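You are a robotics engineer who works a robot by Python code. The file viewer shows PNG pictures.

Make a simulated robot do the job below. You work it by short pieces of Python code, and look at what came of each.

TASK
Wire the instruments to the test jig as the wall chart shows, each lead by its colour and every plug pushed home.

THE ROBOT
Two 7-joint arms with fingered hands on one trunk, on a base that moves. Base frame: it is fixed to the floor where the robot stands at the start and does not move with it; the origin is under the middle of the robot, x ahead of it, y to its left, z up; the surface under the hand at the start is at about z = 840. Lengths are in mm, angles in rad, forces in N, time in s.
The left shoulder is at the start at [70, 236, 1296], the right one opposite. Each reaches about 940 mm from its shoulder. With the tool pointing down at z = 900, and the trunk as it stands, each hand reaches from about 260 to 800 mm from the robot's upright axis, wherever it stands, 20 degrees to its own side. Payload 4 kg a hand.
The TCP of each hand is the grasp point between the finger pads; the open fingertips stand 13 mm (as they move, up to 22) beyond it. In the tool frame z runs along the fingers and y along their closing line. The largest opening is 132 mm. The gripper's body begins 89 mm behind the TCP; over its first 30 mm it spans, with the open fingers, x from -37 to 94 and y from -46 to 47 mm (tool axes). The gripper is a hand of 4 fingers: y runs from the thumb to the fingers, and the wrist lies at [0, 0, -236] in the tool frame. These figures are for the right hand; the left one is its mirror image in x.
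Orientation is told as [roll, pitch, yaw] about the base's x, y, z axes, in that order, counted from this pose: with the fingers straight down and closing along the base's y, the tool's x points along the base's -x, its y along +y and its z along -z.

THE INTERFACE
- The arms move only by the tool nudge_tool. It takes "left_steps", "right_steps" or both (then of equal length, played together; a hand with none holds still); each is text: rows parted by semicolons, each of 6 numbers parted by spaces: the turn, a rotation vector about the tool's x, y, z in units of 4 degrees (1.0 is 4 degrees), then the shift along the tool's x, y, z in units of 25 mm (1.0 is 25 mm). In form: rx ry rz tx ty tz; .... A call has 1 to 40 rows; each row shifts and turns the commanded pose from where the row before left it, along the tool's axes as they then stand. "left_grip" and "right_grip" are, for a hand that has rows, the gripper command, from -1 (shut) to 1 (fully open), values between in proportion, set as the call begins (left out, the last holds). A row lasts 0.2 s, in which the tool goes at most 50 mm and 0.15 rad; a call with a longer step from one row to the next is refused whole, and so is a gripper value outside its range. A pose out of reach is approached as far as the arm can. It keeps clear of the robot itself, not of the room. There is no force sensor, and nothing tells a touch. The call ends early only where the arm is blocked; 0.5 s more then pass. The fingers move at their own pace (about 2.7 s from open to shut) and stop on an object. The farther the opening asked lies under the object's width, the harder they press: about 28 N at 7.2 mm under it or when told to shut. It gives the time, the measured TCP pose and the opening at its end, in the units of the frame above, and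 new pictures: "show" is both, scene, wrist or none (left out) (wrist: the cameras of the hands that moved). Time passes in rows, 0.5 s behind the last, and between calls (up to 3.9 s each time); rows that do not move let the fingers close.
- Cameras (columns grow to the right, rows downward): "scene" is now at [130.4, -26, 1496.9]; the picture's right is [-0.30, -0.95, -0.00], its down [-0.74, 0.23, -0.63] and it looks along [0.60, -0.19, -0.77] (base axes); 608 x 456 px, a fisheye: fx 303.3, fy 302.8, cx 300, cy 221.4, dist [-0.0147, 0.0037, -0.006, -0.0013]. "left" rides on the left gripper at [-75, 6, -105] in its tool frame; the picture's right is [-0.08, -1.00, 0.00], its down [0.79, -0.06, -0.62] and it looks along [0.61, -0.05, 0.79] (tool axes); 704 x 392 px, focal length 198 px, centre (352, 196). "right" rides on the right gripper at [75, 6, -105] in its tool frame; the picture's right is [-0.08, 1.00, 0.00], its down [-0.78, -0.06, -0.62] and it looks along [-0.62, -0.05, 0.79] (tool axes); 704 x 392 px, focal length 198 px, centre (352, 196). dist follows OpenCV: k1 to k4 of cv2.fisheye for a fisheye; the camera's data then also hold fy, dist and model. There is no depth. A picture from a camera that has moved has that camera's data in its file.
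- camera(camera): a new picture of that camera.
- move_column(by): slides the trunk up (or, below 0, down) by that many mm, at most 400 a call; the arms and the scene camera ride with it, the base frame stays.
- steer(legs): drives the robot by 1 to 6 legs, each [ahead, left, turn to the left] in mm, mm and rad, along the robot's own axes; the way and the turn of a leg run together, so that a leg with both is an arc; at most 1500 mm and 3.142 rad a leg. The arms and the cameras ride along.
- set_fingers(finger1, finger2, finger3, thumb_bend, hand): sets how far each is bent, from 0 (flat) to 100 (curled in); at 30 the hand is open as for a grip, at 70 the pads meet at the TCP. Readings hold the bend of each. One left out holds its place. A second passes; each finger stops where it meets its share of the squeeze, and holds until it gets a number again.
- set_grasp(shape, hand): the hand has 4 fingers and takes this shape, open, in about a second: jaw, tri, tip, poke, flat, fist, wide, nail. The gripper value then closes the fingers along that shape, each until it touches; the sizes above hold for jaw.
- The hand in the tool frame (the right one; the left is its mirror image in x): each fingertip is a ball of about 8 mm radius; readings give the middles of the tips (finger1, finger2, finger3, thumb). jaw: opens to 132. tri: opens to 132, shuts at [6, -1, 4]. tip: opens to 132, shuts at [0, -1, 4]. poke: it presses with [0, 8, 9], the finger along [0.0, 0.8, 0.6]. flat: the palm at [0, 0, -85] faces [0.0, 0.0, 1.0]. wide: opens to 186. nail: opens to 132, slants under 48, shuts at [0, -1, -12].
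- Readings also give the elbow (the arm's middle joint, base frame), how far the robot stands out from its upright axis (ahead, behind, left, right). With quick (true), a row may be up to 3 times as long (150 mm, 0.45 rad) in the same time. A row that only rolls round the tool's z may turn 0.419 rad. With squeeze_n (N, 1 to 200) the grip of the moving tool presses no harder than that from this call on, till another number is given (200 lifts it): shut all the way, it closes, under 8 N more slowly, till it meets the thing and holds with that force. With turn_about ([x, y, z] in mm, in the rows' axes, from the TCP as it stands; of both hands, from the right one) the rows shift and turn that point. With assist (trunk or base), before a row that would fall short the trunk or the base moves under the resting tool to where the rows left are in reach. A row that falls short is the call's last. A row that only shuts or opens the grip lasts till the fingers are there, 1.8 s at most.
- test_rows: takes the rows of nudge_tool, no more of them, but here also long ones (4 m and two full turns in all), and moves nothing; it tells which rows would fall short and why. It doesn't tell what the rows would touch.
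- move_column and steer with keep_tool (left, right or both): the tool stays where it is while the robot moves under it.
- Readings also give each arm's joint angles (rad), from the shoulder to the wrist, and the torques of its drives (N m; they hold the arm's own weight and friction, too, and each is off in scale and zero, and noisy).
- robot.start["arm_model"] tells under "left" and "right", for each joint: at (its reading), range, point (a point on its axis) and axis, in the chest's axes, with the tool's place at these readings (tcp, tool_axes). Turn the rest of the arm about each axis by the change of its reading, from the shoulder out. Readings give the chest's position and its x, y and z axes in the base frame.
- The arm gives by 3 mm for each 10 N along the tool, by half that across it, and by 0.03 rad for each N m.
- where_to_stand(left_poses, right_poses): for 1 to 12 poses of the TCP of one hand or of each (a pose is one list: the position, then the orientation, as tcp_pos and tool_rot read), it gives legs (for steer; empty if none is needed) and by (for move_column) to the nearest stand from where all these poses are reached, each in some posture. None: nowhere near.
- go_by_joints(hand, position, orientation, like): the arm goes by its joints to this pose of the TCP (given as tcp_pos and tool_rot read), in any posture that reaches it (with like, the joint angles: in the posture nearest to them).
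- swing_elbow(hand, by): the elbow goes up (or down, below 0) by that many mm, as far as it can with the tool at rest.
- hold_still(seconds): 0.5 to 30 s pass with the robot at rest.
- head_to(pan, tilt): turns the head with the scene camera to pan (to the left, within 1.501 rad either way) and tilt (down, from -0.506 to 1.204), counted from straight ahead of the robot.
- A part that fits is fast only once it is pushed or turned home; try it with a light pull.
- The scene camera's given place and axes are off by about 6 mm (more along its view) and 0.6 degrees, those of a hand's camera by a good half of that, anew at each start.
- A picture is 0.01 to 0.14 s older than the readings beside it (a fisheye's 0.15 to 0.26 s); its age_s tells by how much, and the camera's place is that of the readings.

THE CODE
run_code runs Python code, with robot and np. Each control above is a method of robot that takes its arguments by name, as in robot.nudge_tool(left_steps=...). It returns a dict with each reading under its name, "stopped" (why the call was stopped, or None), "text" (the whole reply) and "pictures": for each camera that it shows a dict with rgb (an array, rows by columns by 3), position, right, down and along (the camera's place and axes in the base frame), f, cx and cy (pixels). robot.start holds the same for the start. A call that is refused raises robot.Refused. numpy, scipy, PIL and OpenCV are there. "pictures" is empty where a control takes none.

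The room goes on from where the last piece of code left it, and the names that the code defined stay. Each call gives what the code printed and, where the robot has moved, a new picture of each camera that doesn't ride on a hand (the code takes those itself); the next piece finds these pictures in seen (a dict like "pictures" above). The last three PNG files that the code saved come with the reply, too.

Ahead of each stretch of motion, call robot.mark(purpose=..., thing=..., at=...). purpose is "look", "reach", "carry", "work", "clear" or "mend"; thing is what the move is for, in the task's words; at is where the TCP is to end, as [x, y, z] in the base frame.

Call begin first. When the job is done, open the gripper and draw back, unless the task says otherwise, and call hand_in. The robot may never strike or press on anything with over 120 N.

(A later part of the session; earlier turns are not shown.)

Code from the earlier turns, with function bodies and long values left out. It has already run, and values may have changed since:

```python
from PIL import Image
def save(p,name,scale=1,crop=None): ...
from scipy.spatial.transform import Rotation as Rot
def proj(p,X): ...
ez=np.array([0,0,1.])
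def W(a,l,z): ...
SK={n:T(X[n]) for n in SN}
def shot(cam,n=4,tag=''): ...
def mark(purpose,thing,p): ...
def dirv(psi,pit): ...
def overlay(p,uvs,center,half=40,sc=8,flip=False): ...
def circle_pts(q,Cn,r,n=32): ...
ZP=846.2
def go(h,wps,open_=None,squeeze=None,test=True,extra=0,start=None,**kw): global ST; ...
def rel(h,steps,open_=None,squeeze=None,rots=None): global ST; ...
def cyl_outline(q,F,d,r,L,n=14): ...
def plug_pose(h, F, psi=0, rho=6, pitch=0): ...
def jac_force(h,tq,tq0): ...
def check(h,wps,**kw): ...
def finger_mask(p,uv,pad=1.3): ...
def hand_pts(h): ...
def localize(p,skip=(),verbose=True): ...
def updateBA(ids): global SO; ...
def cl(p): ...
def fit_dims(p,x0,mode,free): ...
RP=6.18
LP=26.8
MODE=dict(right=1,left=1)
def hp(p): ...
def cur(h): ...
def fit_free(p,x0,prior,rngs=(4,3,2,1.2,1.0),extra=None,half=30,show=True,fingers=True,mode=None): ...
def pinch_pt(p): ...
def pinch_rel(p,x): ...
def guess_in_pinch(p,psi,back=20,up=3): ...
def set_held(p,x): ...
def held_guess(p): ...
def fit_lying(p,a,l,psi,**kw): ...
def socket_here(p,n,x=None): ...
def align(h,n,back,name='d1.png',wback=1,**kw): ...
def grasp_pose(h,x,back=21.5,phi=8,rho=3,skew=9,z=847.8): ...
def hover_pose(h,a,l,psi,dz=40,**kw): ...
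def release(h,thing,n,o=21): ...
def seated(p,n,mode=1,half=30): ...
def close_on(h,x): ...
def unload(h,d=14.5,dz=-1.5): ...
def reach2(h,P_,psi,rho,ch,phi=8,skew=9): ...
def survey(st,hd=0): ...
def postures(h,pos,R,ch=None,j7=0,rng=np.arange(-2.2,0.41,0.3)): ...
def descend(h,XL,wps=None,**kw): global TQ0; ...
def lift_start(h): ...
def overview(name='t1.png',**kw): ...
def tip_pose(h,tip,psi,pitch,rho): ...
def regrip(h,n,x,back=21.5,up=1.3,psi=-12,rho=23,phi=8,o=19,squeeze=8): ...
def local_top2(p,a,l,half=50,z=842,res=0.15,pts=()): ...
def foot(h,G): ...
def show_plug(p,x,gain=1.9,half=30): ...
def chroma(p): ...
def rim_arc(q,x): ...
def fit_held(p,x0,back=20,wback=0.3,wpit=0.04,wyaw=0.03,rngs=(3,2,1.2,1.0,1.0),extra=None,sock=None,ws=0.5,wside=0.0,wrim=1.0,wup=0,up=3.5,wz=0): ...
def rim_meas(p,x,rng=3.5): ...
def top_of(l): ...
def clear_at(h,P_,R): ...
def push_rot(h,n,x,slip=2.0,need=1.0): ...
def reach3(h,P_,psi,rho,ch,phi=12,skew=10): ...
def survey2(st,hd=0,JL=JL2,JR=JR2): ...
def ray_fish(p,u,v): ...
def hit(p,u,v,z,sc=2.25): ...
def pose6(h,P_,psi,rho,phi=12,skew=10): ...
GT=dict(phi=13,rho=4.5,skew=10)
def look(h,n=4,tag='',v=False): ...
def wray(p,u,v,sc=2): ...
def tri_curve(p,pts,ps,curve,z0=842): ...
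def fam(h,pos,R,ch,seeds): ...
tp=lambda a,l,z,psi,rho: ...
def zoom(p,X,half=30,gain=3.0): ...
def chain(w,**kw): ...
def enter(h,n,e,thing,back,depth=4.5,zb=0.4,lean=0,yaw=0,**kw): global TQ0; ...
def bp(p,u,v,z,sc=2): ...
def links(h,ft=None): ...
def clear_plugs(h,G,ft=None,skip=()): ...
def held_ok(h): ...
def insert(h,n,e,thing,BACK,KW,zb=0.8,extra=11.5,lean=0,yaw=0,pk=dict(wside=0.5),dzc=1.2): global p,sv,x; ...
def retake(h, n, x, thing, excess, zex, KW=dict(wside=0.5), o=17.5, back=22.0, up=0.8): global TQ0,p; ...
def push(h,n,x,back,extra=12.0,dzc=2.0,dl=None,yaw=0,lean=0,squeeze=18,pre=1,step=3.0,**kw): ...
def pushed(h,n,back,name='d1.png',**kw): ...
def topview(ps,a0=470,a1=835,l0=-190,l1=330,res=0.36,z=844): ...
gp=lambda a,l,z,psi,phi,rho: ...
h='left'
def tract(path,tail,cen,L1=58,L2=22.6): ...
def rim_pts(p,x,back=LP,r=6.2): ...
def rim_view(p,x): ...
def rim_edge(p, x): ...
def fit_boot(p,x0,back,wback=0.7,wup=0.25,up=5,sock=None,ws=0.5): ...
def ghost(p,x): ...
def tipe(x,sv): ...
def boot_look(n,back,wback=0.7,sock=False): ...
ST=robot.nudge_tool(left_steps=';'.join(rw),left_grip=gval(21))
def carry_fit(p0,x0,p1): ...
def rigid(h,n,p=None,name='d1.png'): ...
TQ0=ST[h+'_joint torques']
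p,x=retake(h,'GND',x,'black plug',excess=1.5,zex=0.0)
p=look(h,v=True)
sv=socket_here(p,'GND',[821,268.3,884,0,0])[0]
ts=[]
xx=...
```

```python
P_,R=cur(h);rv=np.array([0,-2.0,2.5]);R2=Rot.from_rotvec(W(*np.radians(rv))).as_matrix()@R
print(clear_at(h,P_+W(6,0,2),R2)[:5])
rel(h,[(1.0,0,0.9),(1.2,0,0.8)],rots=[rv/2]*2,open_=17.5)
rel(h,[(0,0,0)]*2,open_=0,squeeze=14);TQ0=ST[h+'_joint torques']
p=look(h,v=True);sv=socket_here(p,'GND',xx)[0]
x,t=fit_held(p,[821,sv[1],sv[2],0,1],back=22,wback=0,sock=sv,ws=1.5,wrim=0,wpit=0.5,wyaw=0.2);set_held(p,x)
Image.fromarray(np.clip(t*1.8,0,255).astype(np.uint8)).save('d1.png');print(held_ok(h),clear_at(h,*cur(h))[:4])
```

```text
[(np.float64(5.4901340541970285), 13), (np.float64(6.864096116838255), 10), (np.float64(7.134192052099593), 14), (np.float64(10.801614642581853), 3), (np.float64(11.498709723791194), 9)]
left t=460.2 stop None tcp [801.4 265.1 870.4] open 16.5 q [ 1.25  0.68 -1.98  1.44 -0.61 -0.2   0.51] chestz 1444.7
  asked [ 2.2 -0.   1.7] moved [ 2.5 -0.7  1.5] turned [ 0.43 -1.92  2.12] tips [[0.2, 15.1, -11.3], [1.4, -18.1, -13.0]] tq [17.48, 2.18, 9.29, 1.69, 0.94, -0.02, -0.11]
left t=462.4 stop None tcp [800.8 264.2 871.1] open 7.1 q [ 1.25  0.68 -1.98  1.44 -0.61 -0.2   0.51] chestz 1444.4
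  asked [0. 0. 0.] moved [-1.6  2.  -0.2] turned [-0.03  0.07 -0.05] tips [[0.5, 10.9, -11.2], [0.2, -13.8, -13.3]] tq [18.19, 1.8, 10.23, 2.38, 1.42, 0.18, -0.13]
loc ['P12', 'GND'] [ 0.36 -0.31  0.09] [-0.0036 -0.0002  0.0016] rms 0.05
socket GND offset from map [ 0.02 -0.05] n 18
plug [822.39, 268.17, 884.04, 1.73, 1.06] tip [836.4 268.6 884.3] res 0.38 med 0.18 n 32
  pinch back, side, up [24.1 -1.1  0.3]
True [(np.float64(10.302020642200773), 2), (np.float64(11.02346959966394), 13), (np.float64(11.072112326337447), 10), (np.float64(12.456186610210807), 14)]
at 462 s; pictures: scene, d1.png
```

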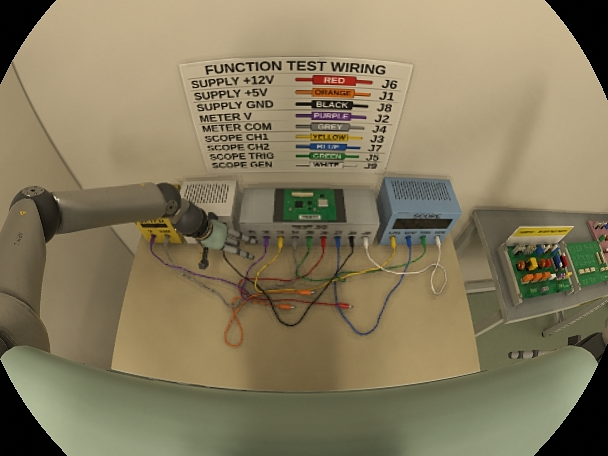

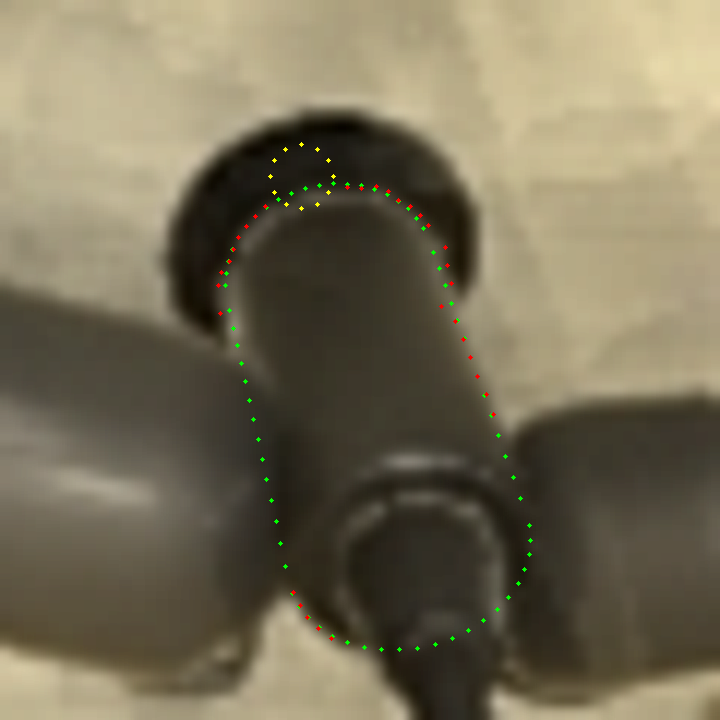

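```python
mark('work','black plug',cur(h)[0]+W(3,0,0))
rel(h,[(0,0,0),(1,0,0.7)]+[(2.7,0,0.25)]*5,squeeze=18)
f=jac_force(h,ST[h+'_joint torques'],TQ0);print(f[0],held_ok(h))
p=look(h,v=True);sv=socket_here(p,'GND',[824,268.3,884,0,0])[0]
x,t=fit_held(p,[823,sv[1],sv[2],0,1],back=22,wback=0,sock=sv,ws=1.5,wrim=0,wpit=0.5,wyaw=0.2);set_held(p,x)
Image.fromarray(np.clip(t*1.8,0,255).astype(np.uint8)).save('d1.png');print(clear_at(h,*cur(h))[:4])
```

```text
left t=464.1 stop None tcp [807.4 266.3 870.1] open 8.0 q [ 1.25  0.66 -1.98  1.4  -0.62 -0.17  0.5 ] chestz 1444.1
  asked [14.5 -0.   2. ] moved [ 7.4 -0.8 -2.2] turned [ 0.24  0.27 -0.21] tips [[0.1, 10.5, -11.9], [0.1, -13.3, -14.3]] tq [26.13, 1.8, 14.98, -1.46, 4.22, -1.67, -0.14]
[12.3 -0.2  1.4] True
loc ['P12', 'GND'] [-0.91  1.14  0.9 ] [-0.0028 -0.0003  0.0026] rms 0.12
socket GND offset from map [0.04 0.06] n 16
plug [827.25, 268.26, 884.27, 0.96, 1.22] tip [841.2 268.5 884.6] res 0.41 med 0.16 n 30
  pinch back, side, up [22.6 -1.2 -0.2]
[(np.float64(3.7664256333396224), 2), (np.float64(4.027580722282323), 10), (np.float64(4.827275869502159), 13), (np.float64(6.122331808581407), 14)]
at 464 s; pictures: scene, d1.png
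```

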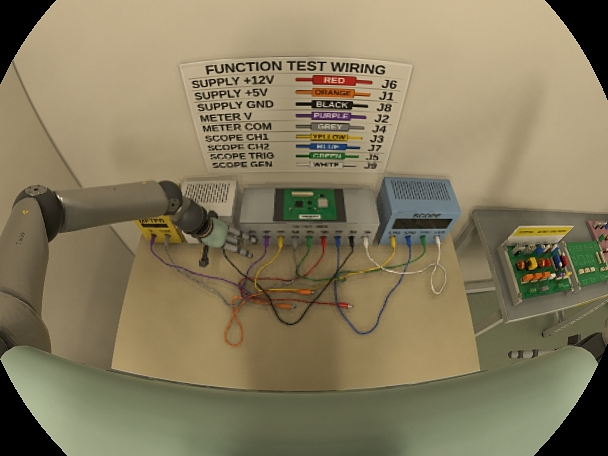

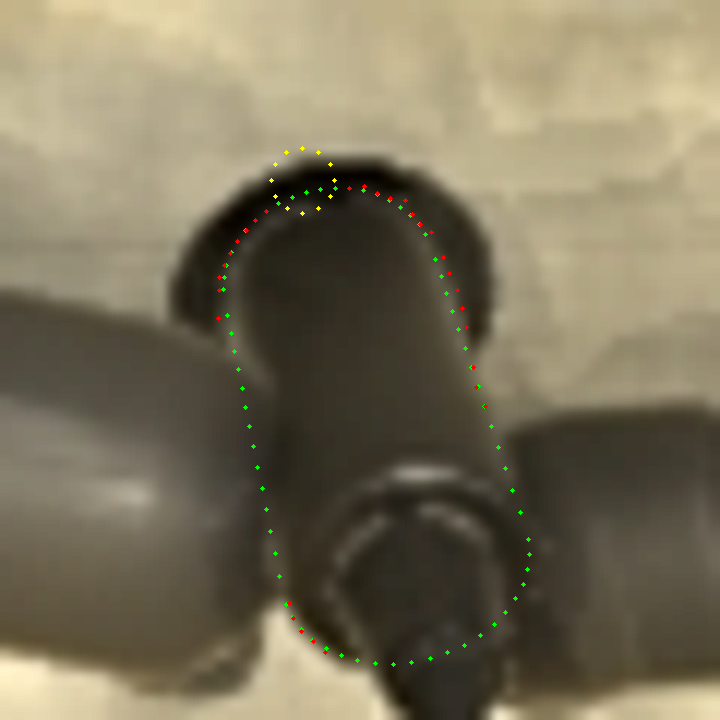

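```python
def gapk(n,a0=825):
    p=look(h,v=True);sv=socket_here(p,n,[824,SK[n][1],884,0,0])[0]
    x,t=fit_held(p,[a0,sv[1],sv[2],0,1],back=22,wback=0,sock=sv,ws=1.5,wrim=0,wpit=0.5,wyaw=0.2);set_held(p,x)
    return p,x,np.clip(t*1.8,0,255).astype(np.uint8)
rel(h,[(2,0,0.4)]*2);print(jac_force(h,ST[h+'_joint torques'],TQ0)[0],held_ok(h))
p,x,t=gapk('GND',826);Image.fromarray(t).save('d1.png')
```

```text
left t=464.7 stop None tcp [808.1 267.  870.7] open 8.0 q [ 1.25  0.65 -1.97  1.39 -0.62 -0.17  0.5 ] chestz 1444.1
  asked [4.  0.  0.8] moved [ 1.7 -0.2 -0. ] turned [ 0.37  0.21 -0.17] tips [[0.1, 10.5, -11.9], [0.1, -13.3, -14.3]] tq [30.76, 0.91, 18.05, -3.36, 5.68, -2.16, -0.25]
[19.1 -1.3  2.6] True
loc ['P12', 'GND'] [-1.06  0.28 -0.03] [-0.004   0.0004  0.0024] rms 0.18
socket GND offset from map [-0.    0.06] n 16
plug [831.18, 268.18, 884.35, 0.55, 1.1] tip [845.2 268.3 884.6] res 0.90 med 0.53 n 31
  pinch back, side, up [25.9 -1.1 -0.2]
at 465 s; pictures: scene, d1.png
```

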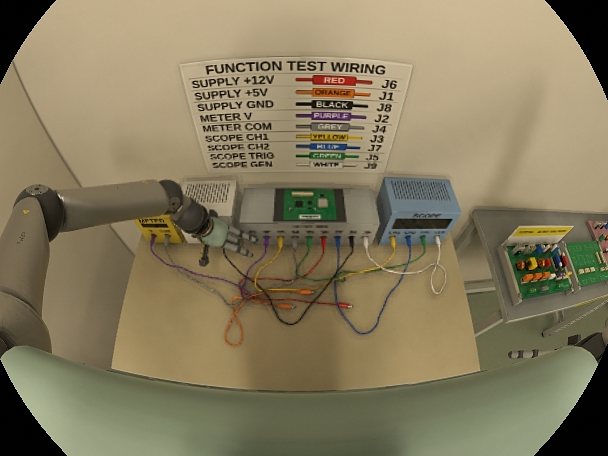

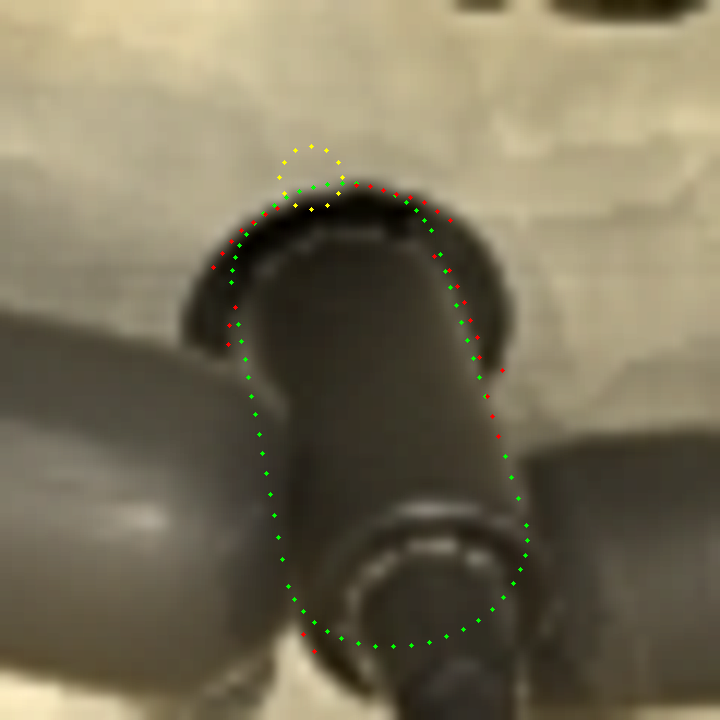

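```python
def flush_view(p,n,gaps=(0,),half=26):
    q=cl(p);sv=socket_here(p,n,[824,SK[n][1],884,0,0])[0];ts=[]
    for g in gaps:
        F=W(sv[0]-g,sv[1],sv[2]);d=dirv(0,0)
        t=overlay(p,[(cyl_outline(q,F,d,RP,LP)[0],(0,255,0)),(circle_pts(q,F-LP*d,RP)[0],(255,255,0)),(circle_pts(q,W(*sv),9.55)[0],(255,0,0))],proj(q,W(*sv)-10*d),half,int(360/half),True)
        ts.append(np.clip(t*2.0,0,255).astype(np.uint8))
    return np.hstack(ts)
pA=p
unload(h,13.5,-1.5)
p=look(h,v=True)
Image.fromarray(np.hstack([flush_view(pA,'GND'),flush_view(p,'GND')])).save('d1.png');print(held_ok(h))
```

```text
left t=465.4 stop None tcp [806.5 265.1 870.8] open 7.2 q [ 1.24  0.67 -1.97  1.42 -0.61 -0.19  0.5 ] chestz 1443.9
  asked [-13.5  -0.   -1.5] moved [-0.4 -0.5  0. ] turned [ 0.   -0.52  0.08] tips [[-0.1, 10.9, -11.1], [0.1, -13.3, -14.3]] tq [20.42, 0.89, 11.65, 3.04, 1.95, 0.26, -0.09]
  force [ 0.  -1.1  4. ]
loc ['P12', 'GND'] [-1.09  0.36  0.55] [-0.0032  0.      0.0022] rms 0.05
socket GND offset from map [-0.    0.06] n 16
socket GND offset from map [0.03 0.11] n 16
True
at 465 s; pictures: scene, d1.png
```

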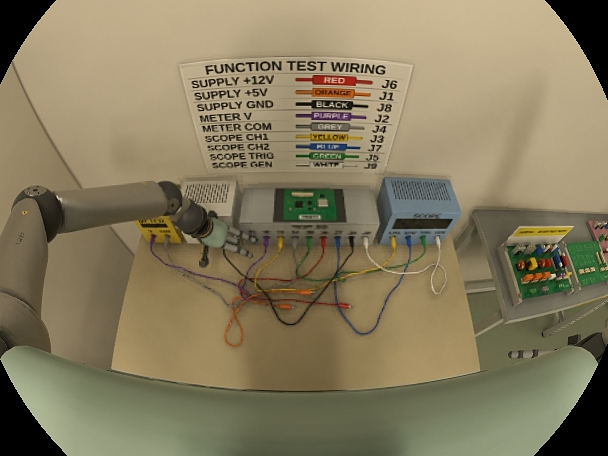

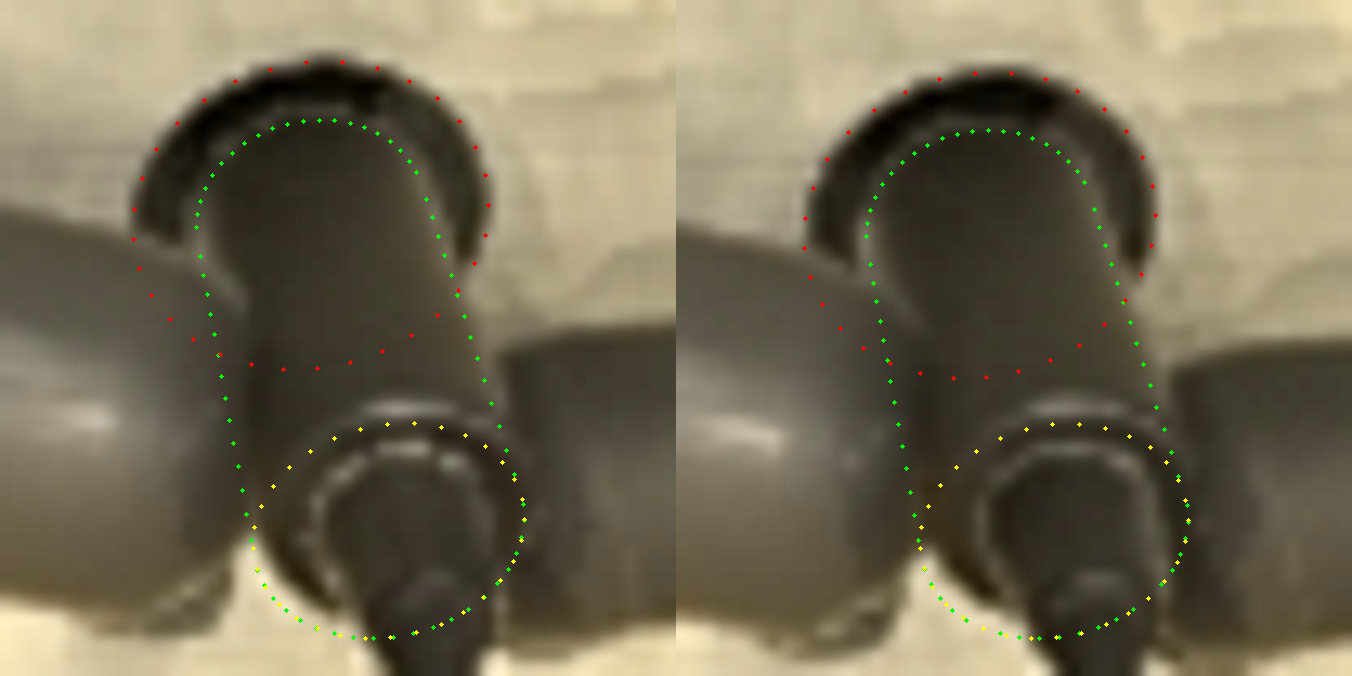

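```python
rel(h,[(-3.0,0,-1.0)]);print(jac_force(h,ST[h+'_joint torques'],TQ0)[0])
release(h,'black plug','GND')
p=look(h,v=True)
Image.fromarray(flush_view(p,'GND')).save('d1.png')
ps=shot('scene',24)
Image.fromarray(topview(ps,a0=490,a1=835,l0=-130,l1=400)).save('d3.png')
```

```text
left t=465.9 stop None tcp [806.3 265.8 871.2] open 6.7 q [ 1.24  0.68 -1.97  1.43 -0.61 -0.2   0.5 ] chestz 1443.9
  asked [-3.  0. -1.] moved [-0.8 -1.5 -0.7] turned [ 0.11 -0.13 -0.11] tips [[-0.1, 9.8, -11.2], [-0.6, -13.1, -13.0]] tq [17.22, 0.66, 9.72, 4.41, 0.88, 1.04, -0.12]
[-4.3 -1.3  2.6]
left t=467.5 stop None tcp [803.9 263.2 871.9] open 21.7 q [ 1.24  0.68 -1.97  1.44 -0.62 -0.2   0.51] chestz 1442.6
  asked [0. 0. 0.] moved [-4.1 -0.3  2. ] turned [ 0.11  0.11 -0.11] tips [[0.1, 18.0, -10.7], [0.0, -20.9, -12.9]] tq [17.22, 2.19, 8.89, 1.59, 0.86, -0.05, -0.08]
loc ['P12'] [-0.19 -0.72  0.74] [-0.0029 -0.0005  0.0009] rms 0.05
socket GND offset from map [-1.06 -0.07] n 21
at 468 s; pictures: scene, d1.png, d3.png
```

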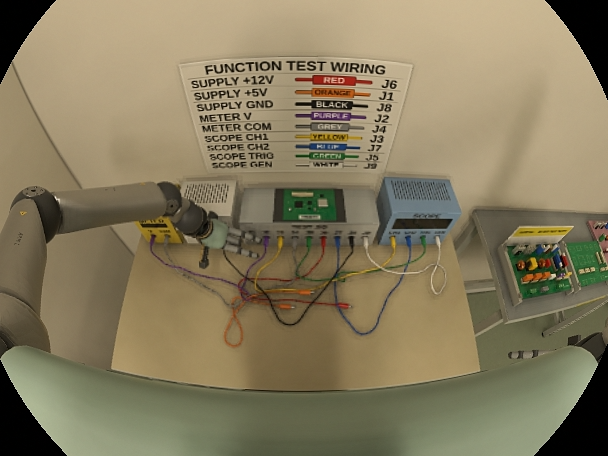

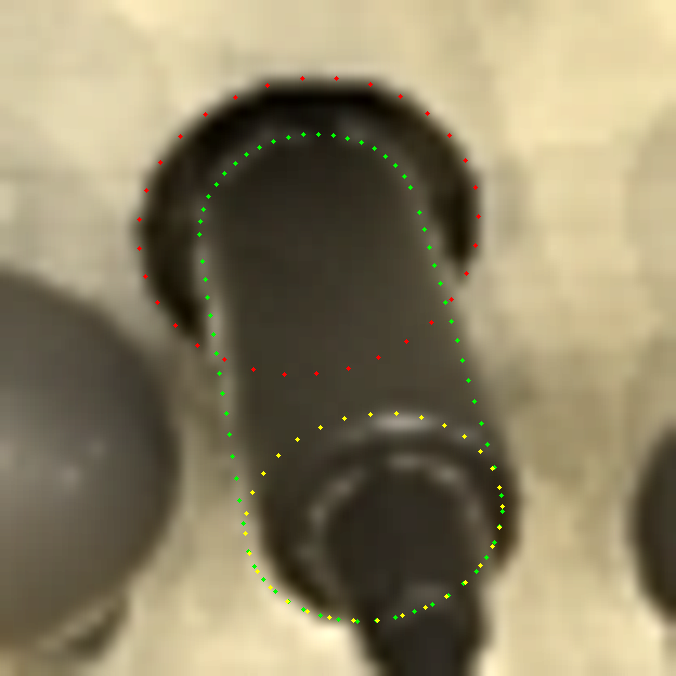

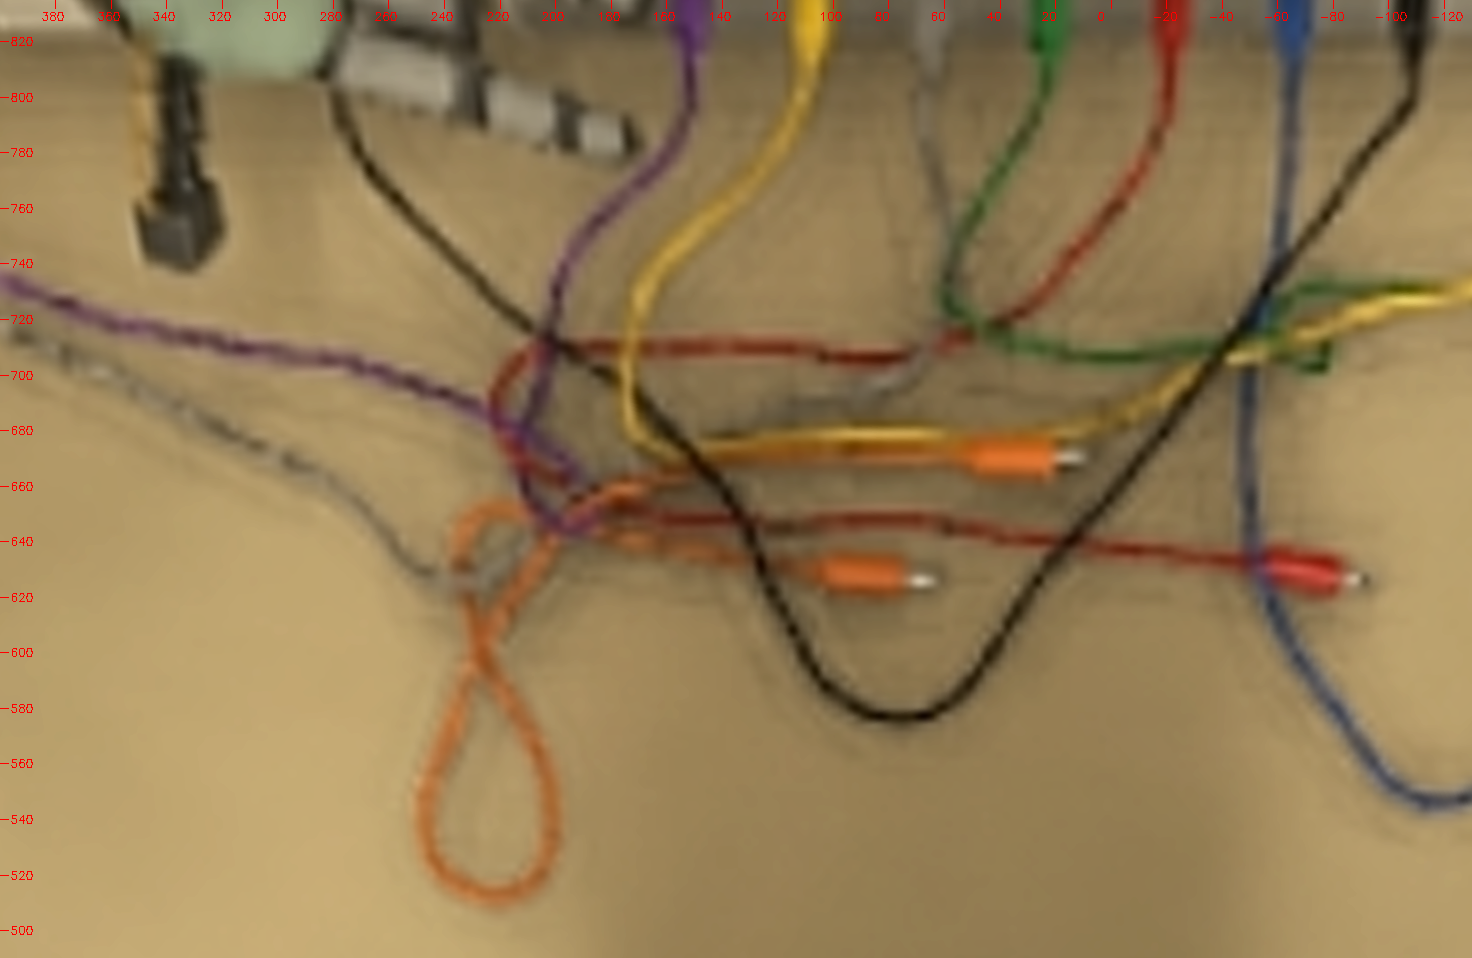

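```python
MODE[h]=1
outs=[]
for (a,l,psi) in[(670.5,34,-90),(628,88,-93),(629,-69,-97)]:
    H=hover_pose(h,a,l,psi,dz=0,**GT);ft=foot(h,H)
    outs.append(local_top2(ps,640,l+20,110,844,0.44,pts=ft))
Image.fromarray(np.clip(np.hstack(outs)*1.2,0,255).astype(np.uint8)).save('d1.png')
```

```text
0 [573.4  82.9 850.5] under 2.0
1 [652.2  46.1 847.6] under -0.9
2 [568.   38.3 858.3] under 9.8
3 [690.7  39.9 846.6] under -1.9
6 [584.7  84.1 862.1] under 12.1
13 [712.5  36.5 846.8] under -3.2
15 [631.2  50.9 854.1] under 5.6
0 [533.6 141.9 850.5] under 2.0
1 [610.4 101.  847.6] under -0.9
2 [525.9  97.6 858.3] under 9.8
3 [648.5  92.8 846.6] under -1.9
6 [545.  142.5 862.1] under 12.1
13 [670.1  88.3 846.8] under -3.2
15 [589.6 106.9 854.1] under 5.6
0 [538.6  -8.7 850.5] under 2.0
1 [612.3 -54.8 847.6] under -0.9
2 [527.8 -52.3 858.3] under 9.8
3 [649.8 -65.6 846.6] under -1.9
6 [550.   -8.8 862.1] under 12.1
13 [671.  -71.6 846.8] under -3.2
15 [592.1 -47.4 854.1] under 5.6
at 468 s; pictures: d1.png
```

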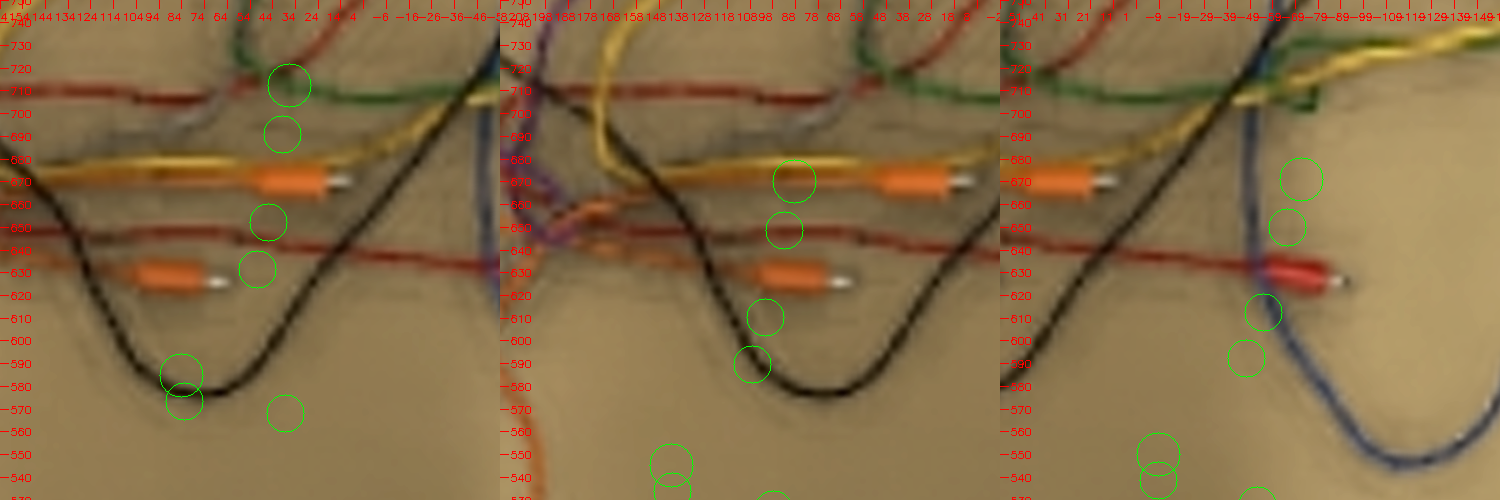

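```python
P_,R=cur(h)
H=hover_pose(h,668,40,-90,dz=42,**GT)
M=gp(745,190,935,-45,13,6)
wps=[(P_+W(-14,3,26),R),M,H]
check(h,wps)
mark('reach','orange plug',H[0]-42*ez)
go(h,wps,v=45,acc=16)
p=look(h);save(p,'d2.png',2)
Image.fromarray(local_top2(p,650,40,85,844,0.17)).save('d1.png')
```

```text
clearance panel 13.5 (0, 13) of 16 bench 38.8
left t=471.2 stop None tcp [668.9  49.  878.1] open 21.7 q [ 1.37  0.17 -2.18  1.46 -0.74  0.03 -0.44] chestz 1446.9
  rows 16 err [ 3.1  1.5 -0.6] [ 0.0013 -0.0048  0.0031] tips [[0.1, 18.0, -10.7], [0.1, -21.1, -12.1]]
at 471 s; pictures: scene, d2.png, d1.png
```

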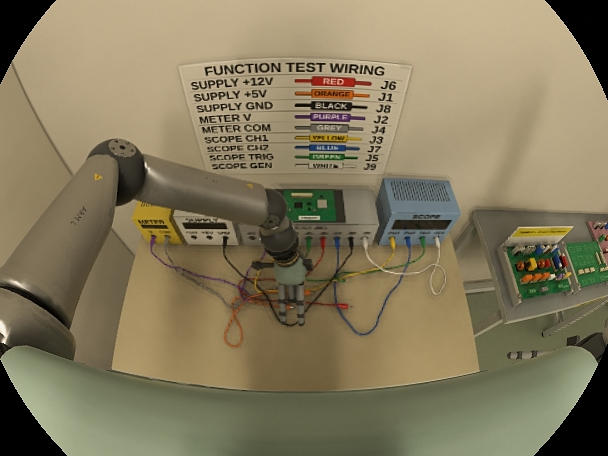

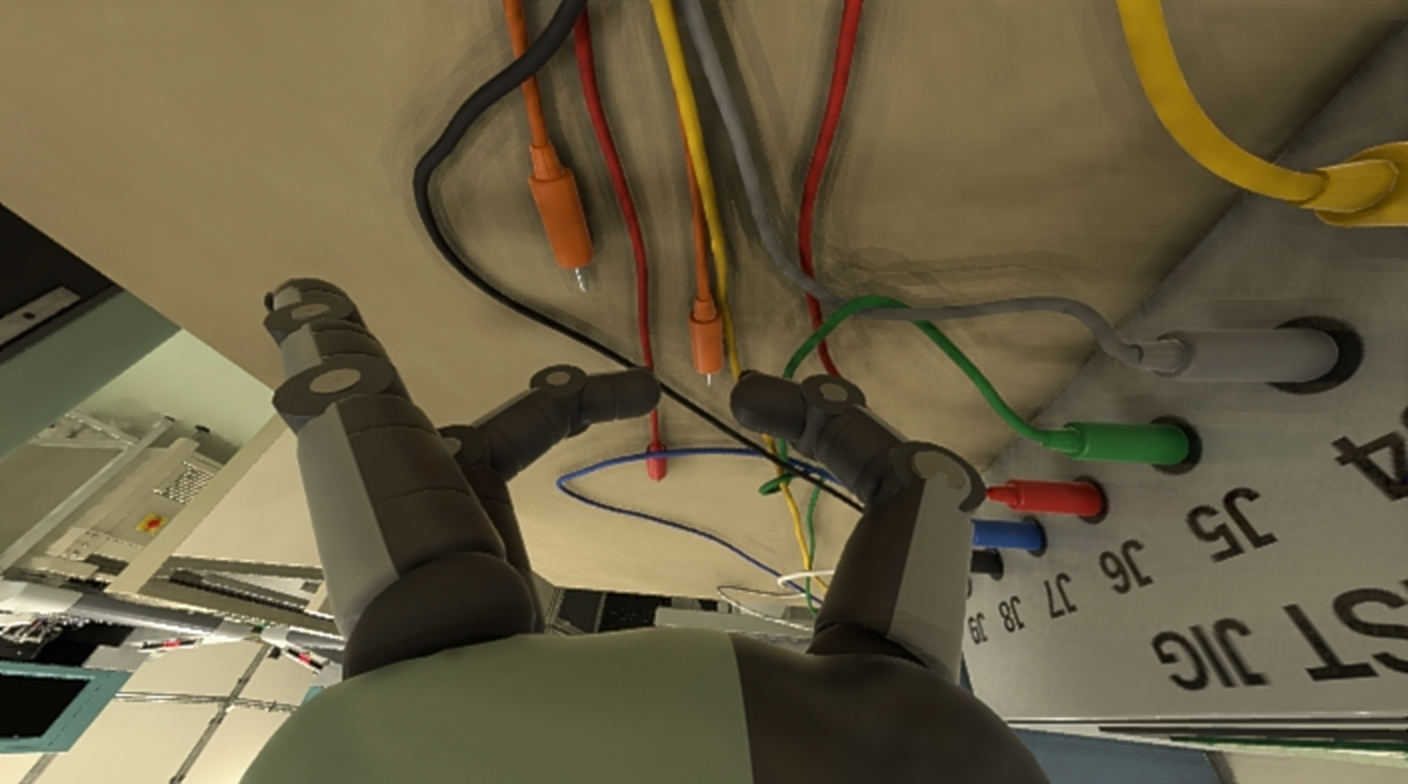

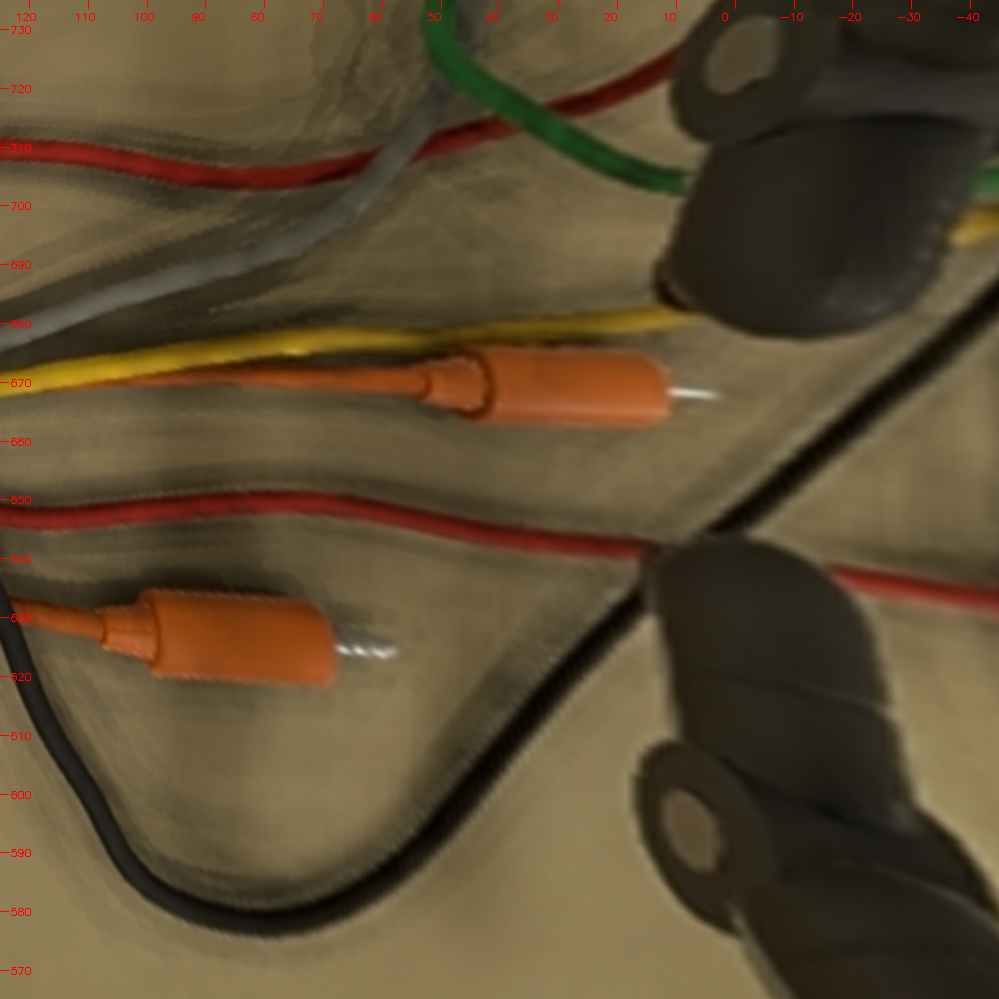

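```python
XL,t=fit_lying(p,627,86,-93)
G=grasp_pose(h,XL,back=22,phi=13,rho=3.5,skew=10)
mark('reach','orange plug',G[0])
p,x,t2=descend(h,XL,wps=[(G[0]+W(3,-3,26),G[1]),(G[0]+12*ez,G[1])],back=22,phi=13,rho=3.5,skew=10)
Image.fromarray(np.hstack([t,t2])).save('d1.png');save(p,'d2.png',2)
```

```text
plug [627.0, 73.39, 846.2, -93.86, -0.0] tip [626.1  59.4 846.2] res 0.13 med 0.10 n 54
  clearance panel 82.7 (0, 14) of 5 bench -3.2
left t=473.2 stop None tcp [629.7  90.  839.4] open 22.5 q [ 1.26  0.3  -2.15  1.54 -0.73 -0.1  -0.61] chestz 1444.9
  rows 8 err [ 0.8 -2.4  3.1] [-0.0018  0.0031 -0.008 ] tips [[0.1, 18.0, -10.7], [-0.5, -18.8, -13.3]]
  force [-3.3  1.7 -8.7]
loc none
plug [625.45, 73.93, 846.2, -93.8, 0.0] tip [624.5  60.  846.2] res 0.14 med 0.15 n 54
  pinch [19.4 -1.9  5.3]
at 473 s; pictures: scene, d1.png, d2.png
```

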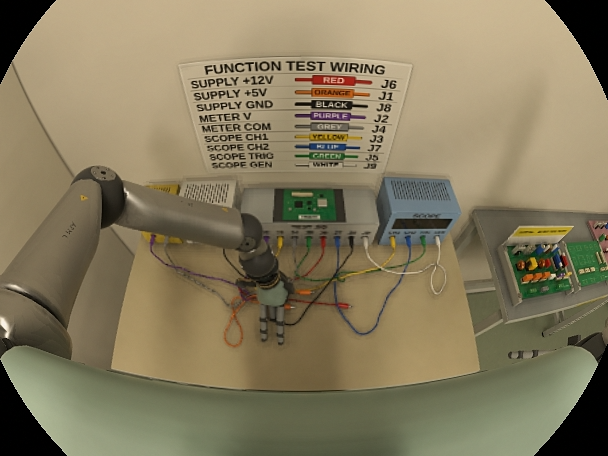

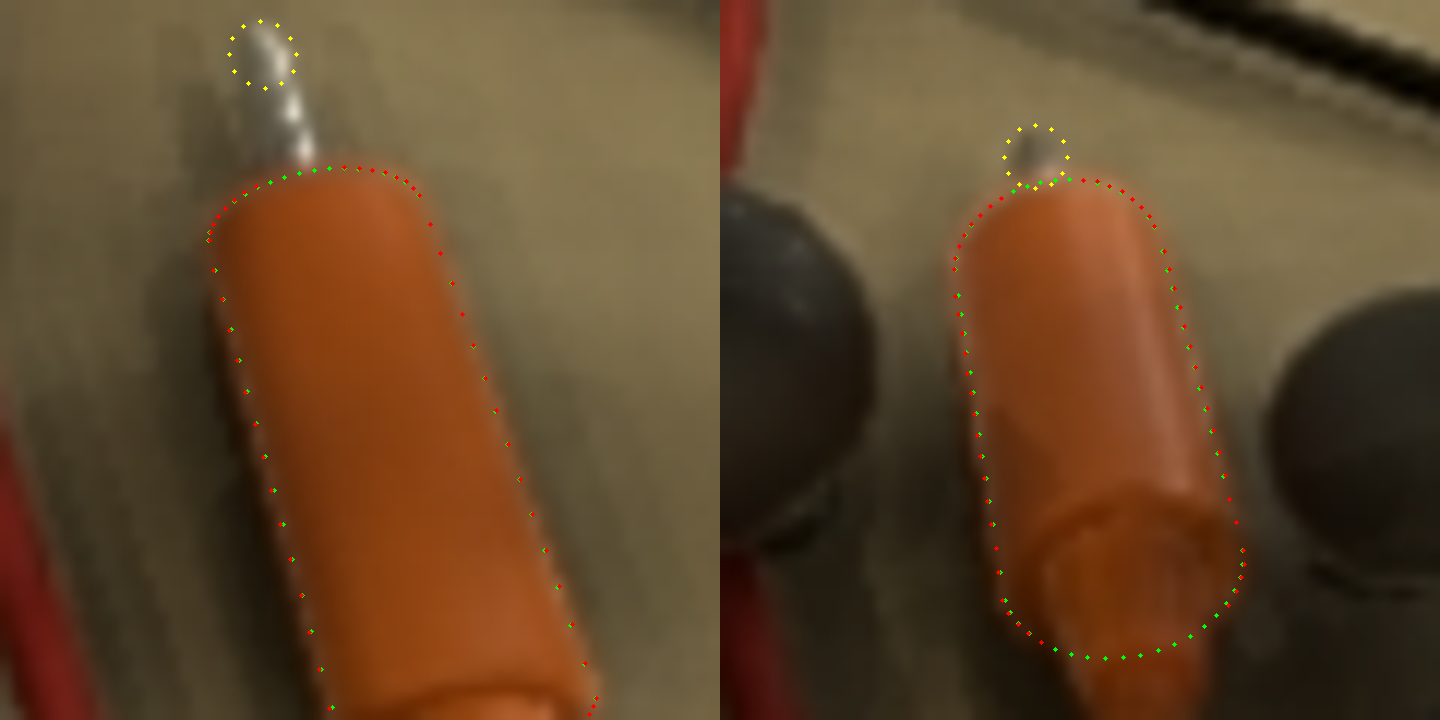

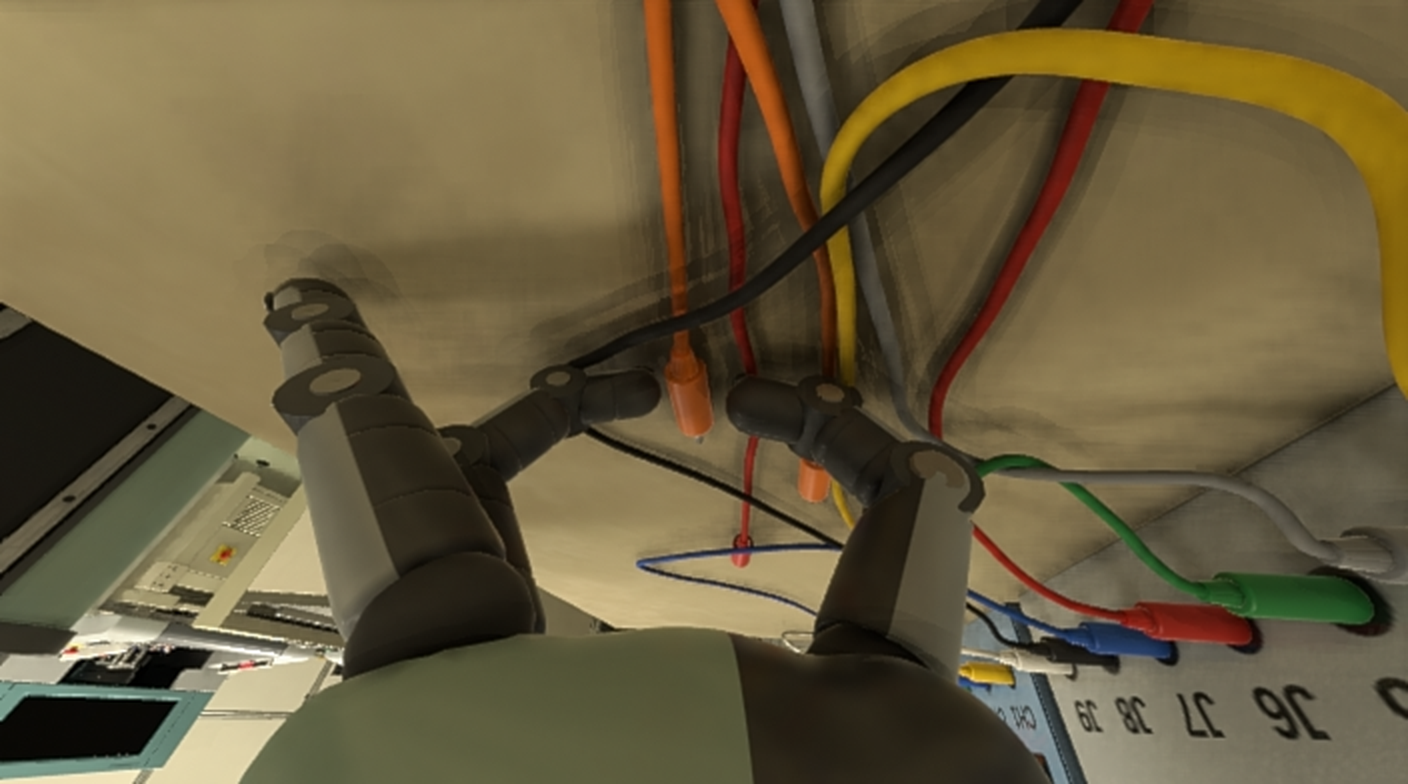

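```python
rel(h,[(-1.2,2.8,-0.6)])
p,x,t,BACK=close_on(h,x);Image.fromarray(t).save('d1.png');save(p,'d2.png',2);print(held_ok(h))
```

```text
left t=473.8 stop None tcp [627.9  91.8 840. ] open 22.2 q [ 1.26  0.3  -2.15  1.54 -0.72 -0.1  -0.62] chestz 1444.3
  asked [-1.2  2.8 -0.6] moved [-0.3  0.2  0.1] turned [-0.21 -0.23 -0.04] tips [[0.1, 18.0, -10.7], [0.3, -19.5, -12.2]] tq [13.03, 3.25, 2.43, 1.35, -1.76, -0.34, 0.09]
left t=476.0 stop None tcp [628.   92.1 840.5] open 6.3 q [ 1.26  0.3  -2.15  1.54 -0.73 -0.1  -0.61] chestz 1444.3
  asked [0. 0. 0.] moved [0.1 0.2 0.5] turned [0.03 0.2  0.21] tips [[0.3, 6.6, -10.2], [0.3, -18.4, -13.0]] tq [11.36, 3.01, 2.2, 0.99, -1.58, -0.42, 0.03]
plug [632.4, 73.11, 846.2, -64.35, 0.57] tip [638.5  60.5 846.3] res 0.51 med 0.18 n 21
  pinch [16.5 -9.1  6.1] [[0.3, 6.6, -10.2], [0.3, -18.4, -13.0]] [11.0, 75.0, 16.0, 53.0]
True
at 476 s; pictures: scene, d1.png, d2.png
```

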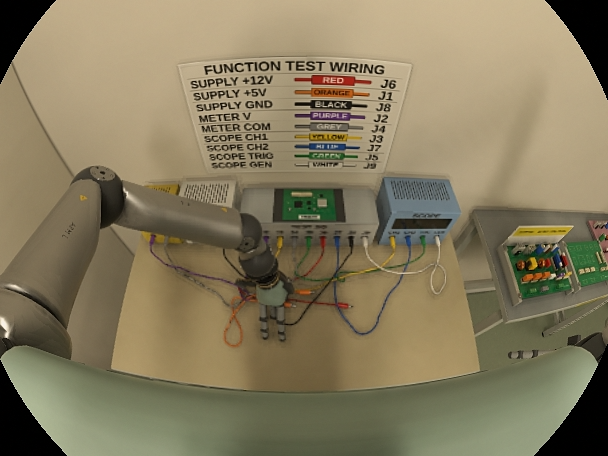

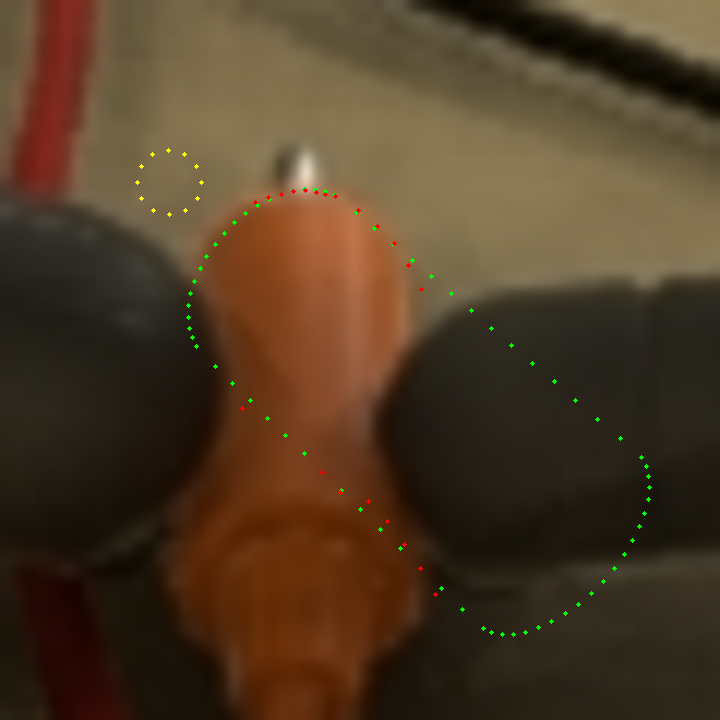

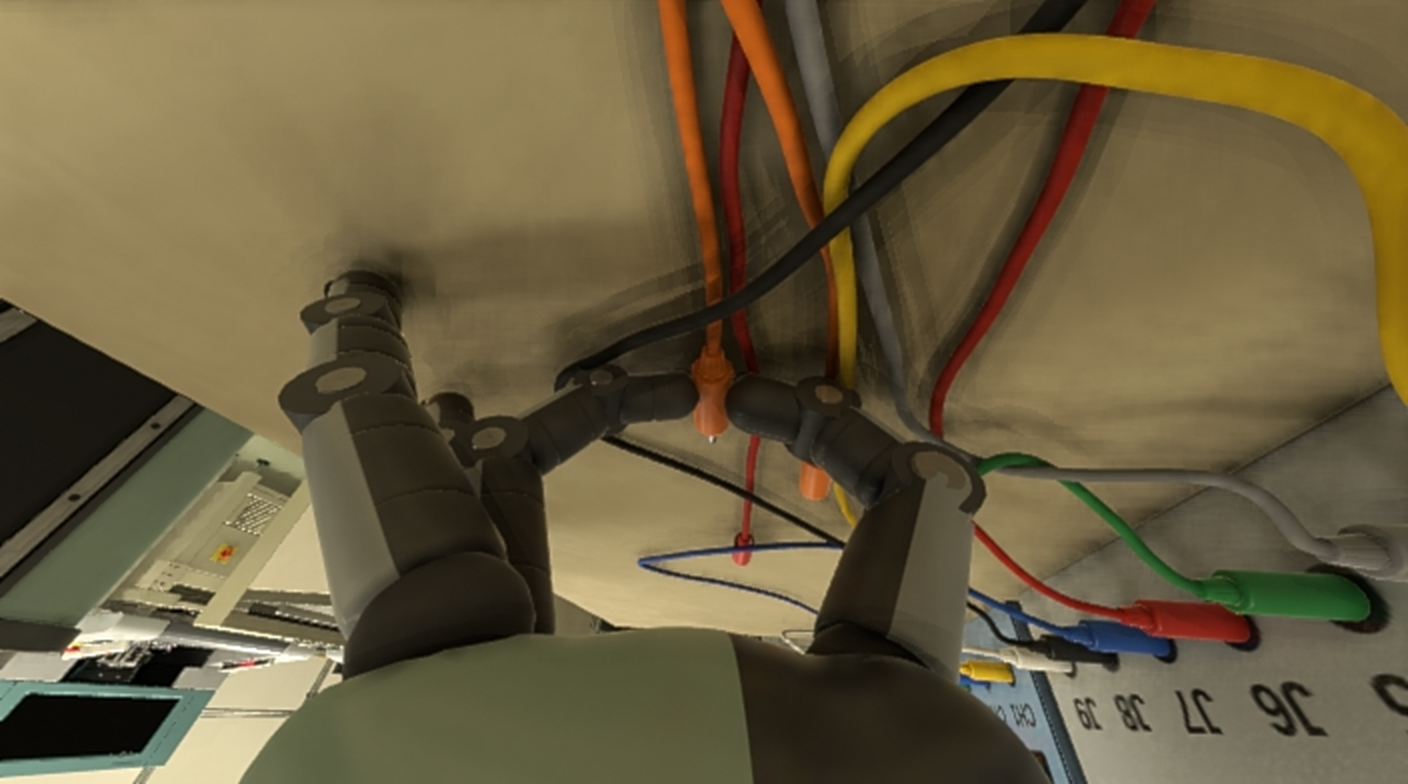

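```python
x,t=fit_free(p,[630.5,74,ZP,-103,1],lambda y:np.array([(y[2]-ZP)*10,(y[4]-1)*0.15]));pr=pinch_rel(p,x);print(pr);set_held(p,x);BACK=pr[0]
Image.fromarray(t).save('d1.png')
```

```text
plug [630.92, 73.05, 846.2, -98.99, 1.59] tip [628.7  59.2 846.6] res 0.09 med 0.03 n 32
[19.2393189   0.37936553  5.61326384]
at 476 s; pictures: d1.png
```

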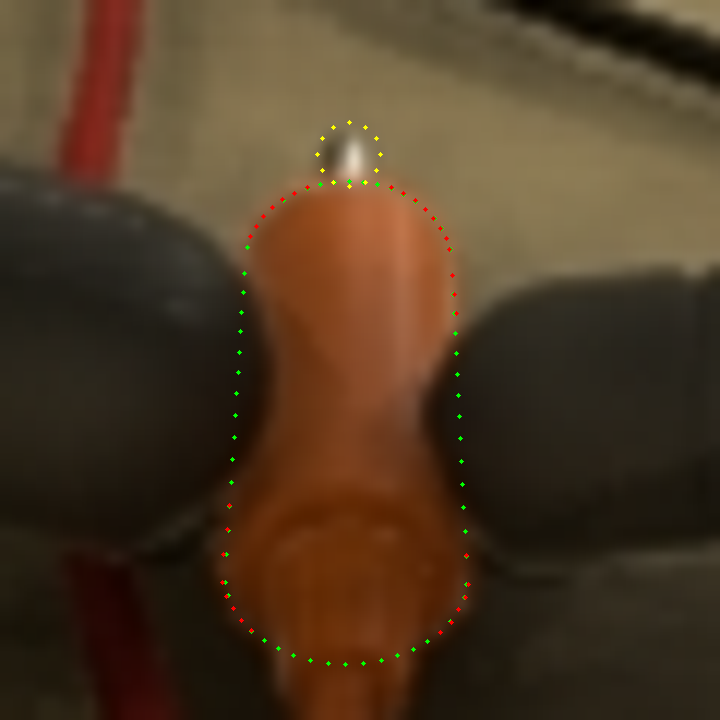

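```python
P_,R=cur(h)
Q1=plug_pose(h,(628,52,866),psi=-98,rho=7,pitch=3)
Q2=plug_pose(h,(626,-45,870),psi=-94,rho=8,pitch=4)
wps=[(P_+W(0,-1,8),R),Q1,Q2];check(h,wps[1:])
s=SK['P5'];mark('carry','orange plug',plug_pose(h,(s[0]-22,s[1],s[2]),psi=-3,rho=15,pitch=3)[0])
go(h,wps,squeeze=7,v=24,acc=8,start=(P_+W(-1,3,-3.3),R))
p=look(h);KW=dict(wrim=0,wback=0.3,wside=0.7,wup=0.1,up=5.5,wpit=0.05)
x,t=fit_held(p,held_guess(p),back=BACK,**KW);Image.fromarray(t).save('d1.png');save(p,'d2.png',2);print(held_ok(h))
ps=shot('scene',16);Image.fromarray(topview(ps,a0=490,a1=835,l0=-130,l1=400)).save('d3.png')
```

```text
clearance panel 121.9 (0, 14) of 6 bench 4.9
left t=478.1 stop None tcp [620.  -24.7 861.9] open 2.5 q [ 1.21  0.07 -2.03  1.37 -0.84 -0.02 -0.44] chestz 1442.9
  rows 8 err [-1.   1.7 -2.6] [0.0046 0.0053 0.0014] tips [[0.6, 7.2, -10.7], [-0.2, -16.6, -12.5]]
plug [623.52, -42.96, 866.2, -95.38, 2.53] tip [622.2 -56.9 866.8] res 0.21 med 0.06 n 29
  pinch back, side, up [19.1  0.6  6.4]
True
at 478 s; pictures: scene, d1.png, d2.png, d3.png
```

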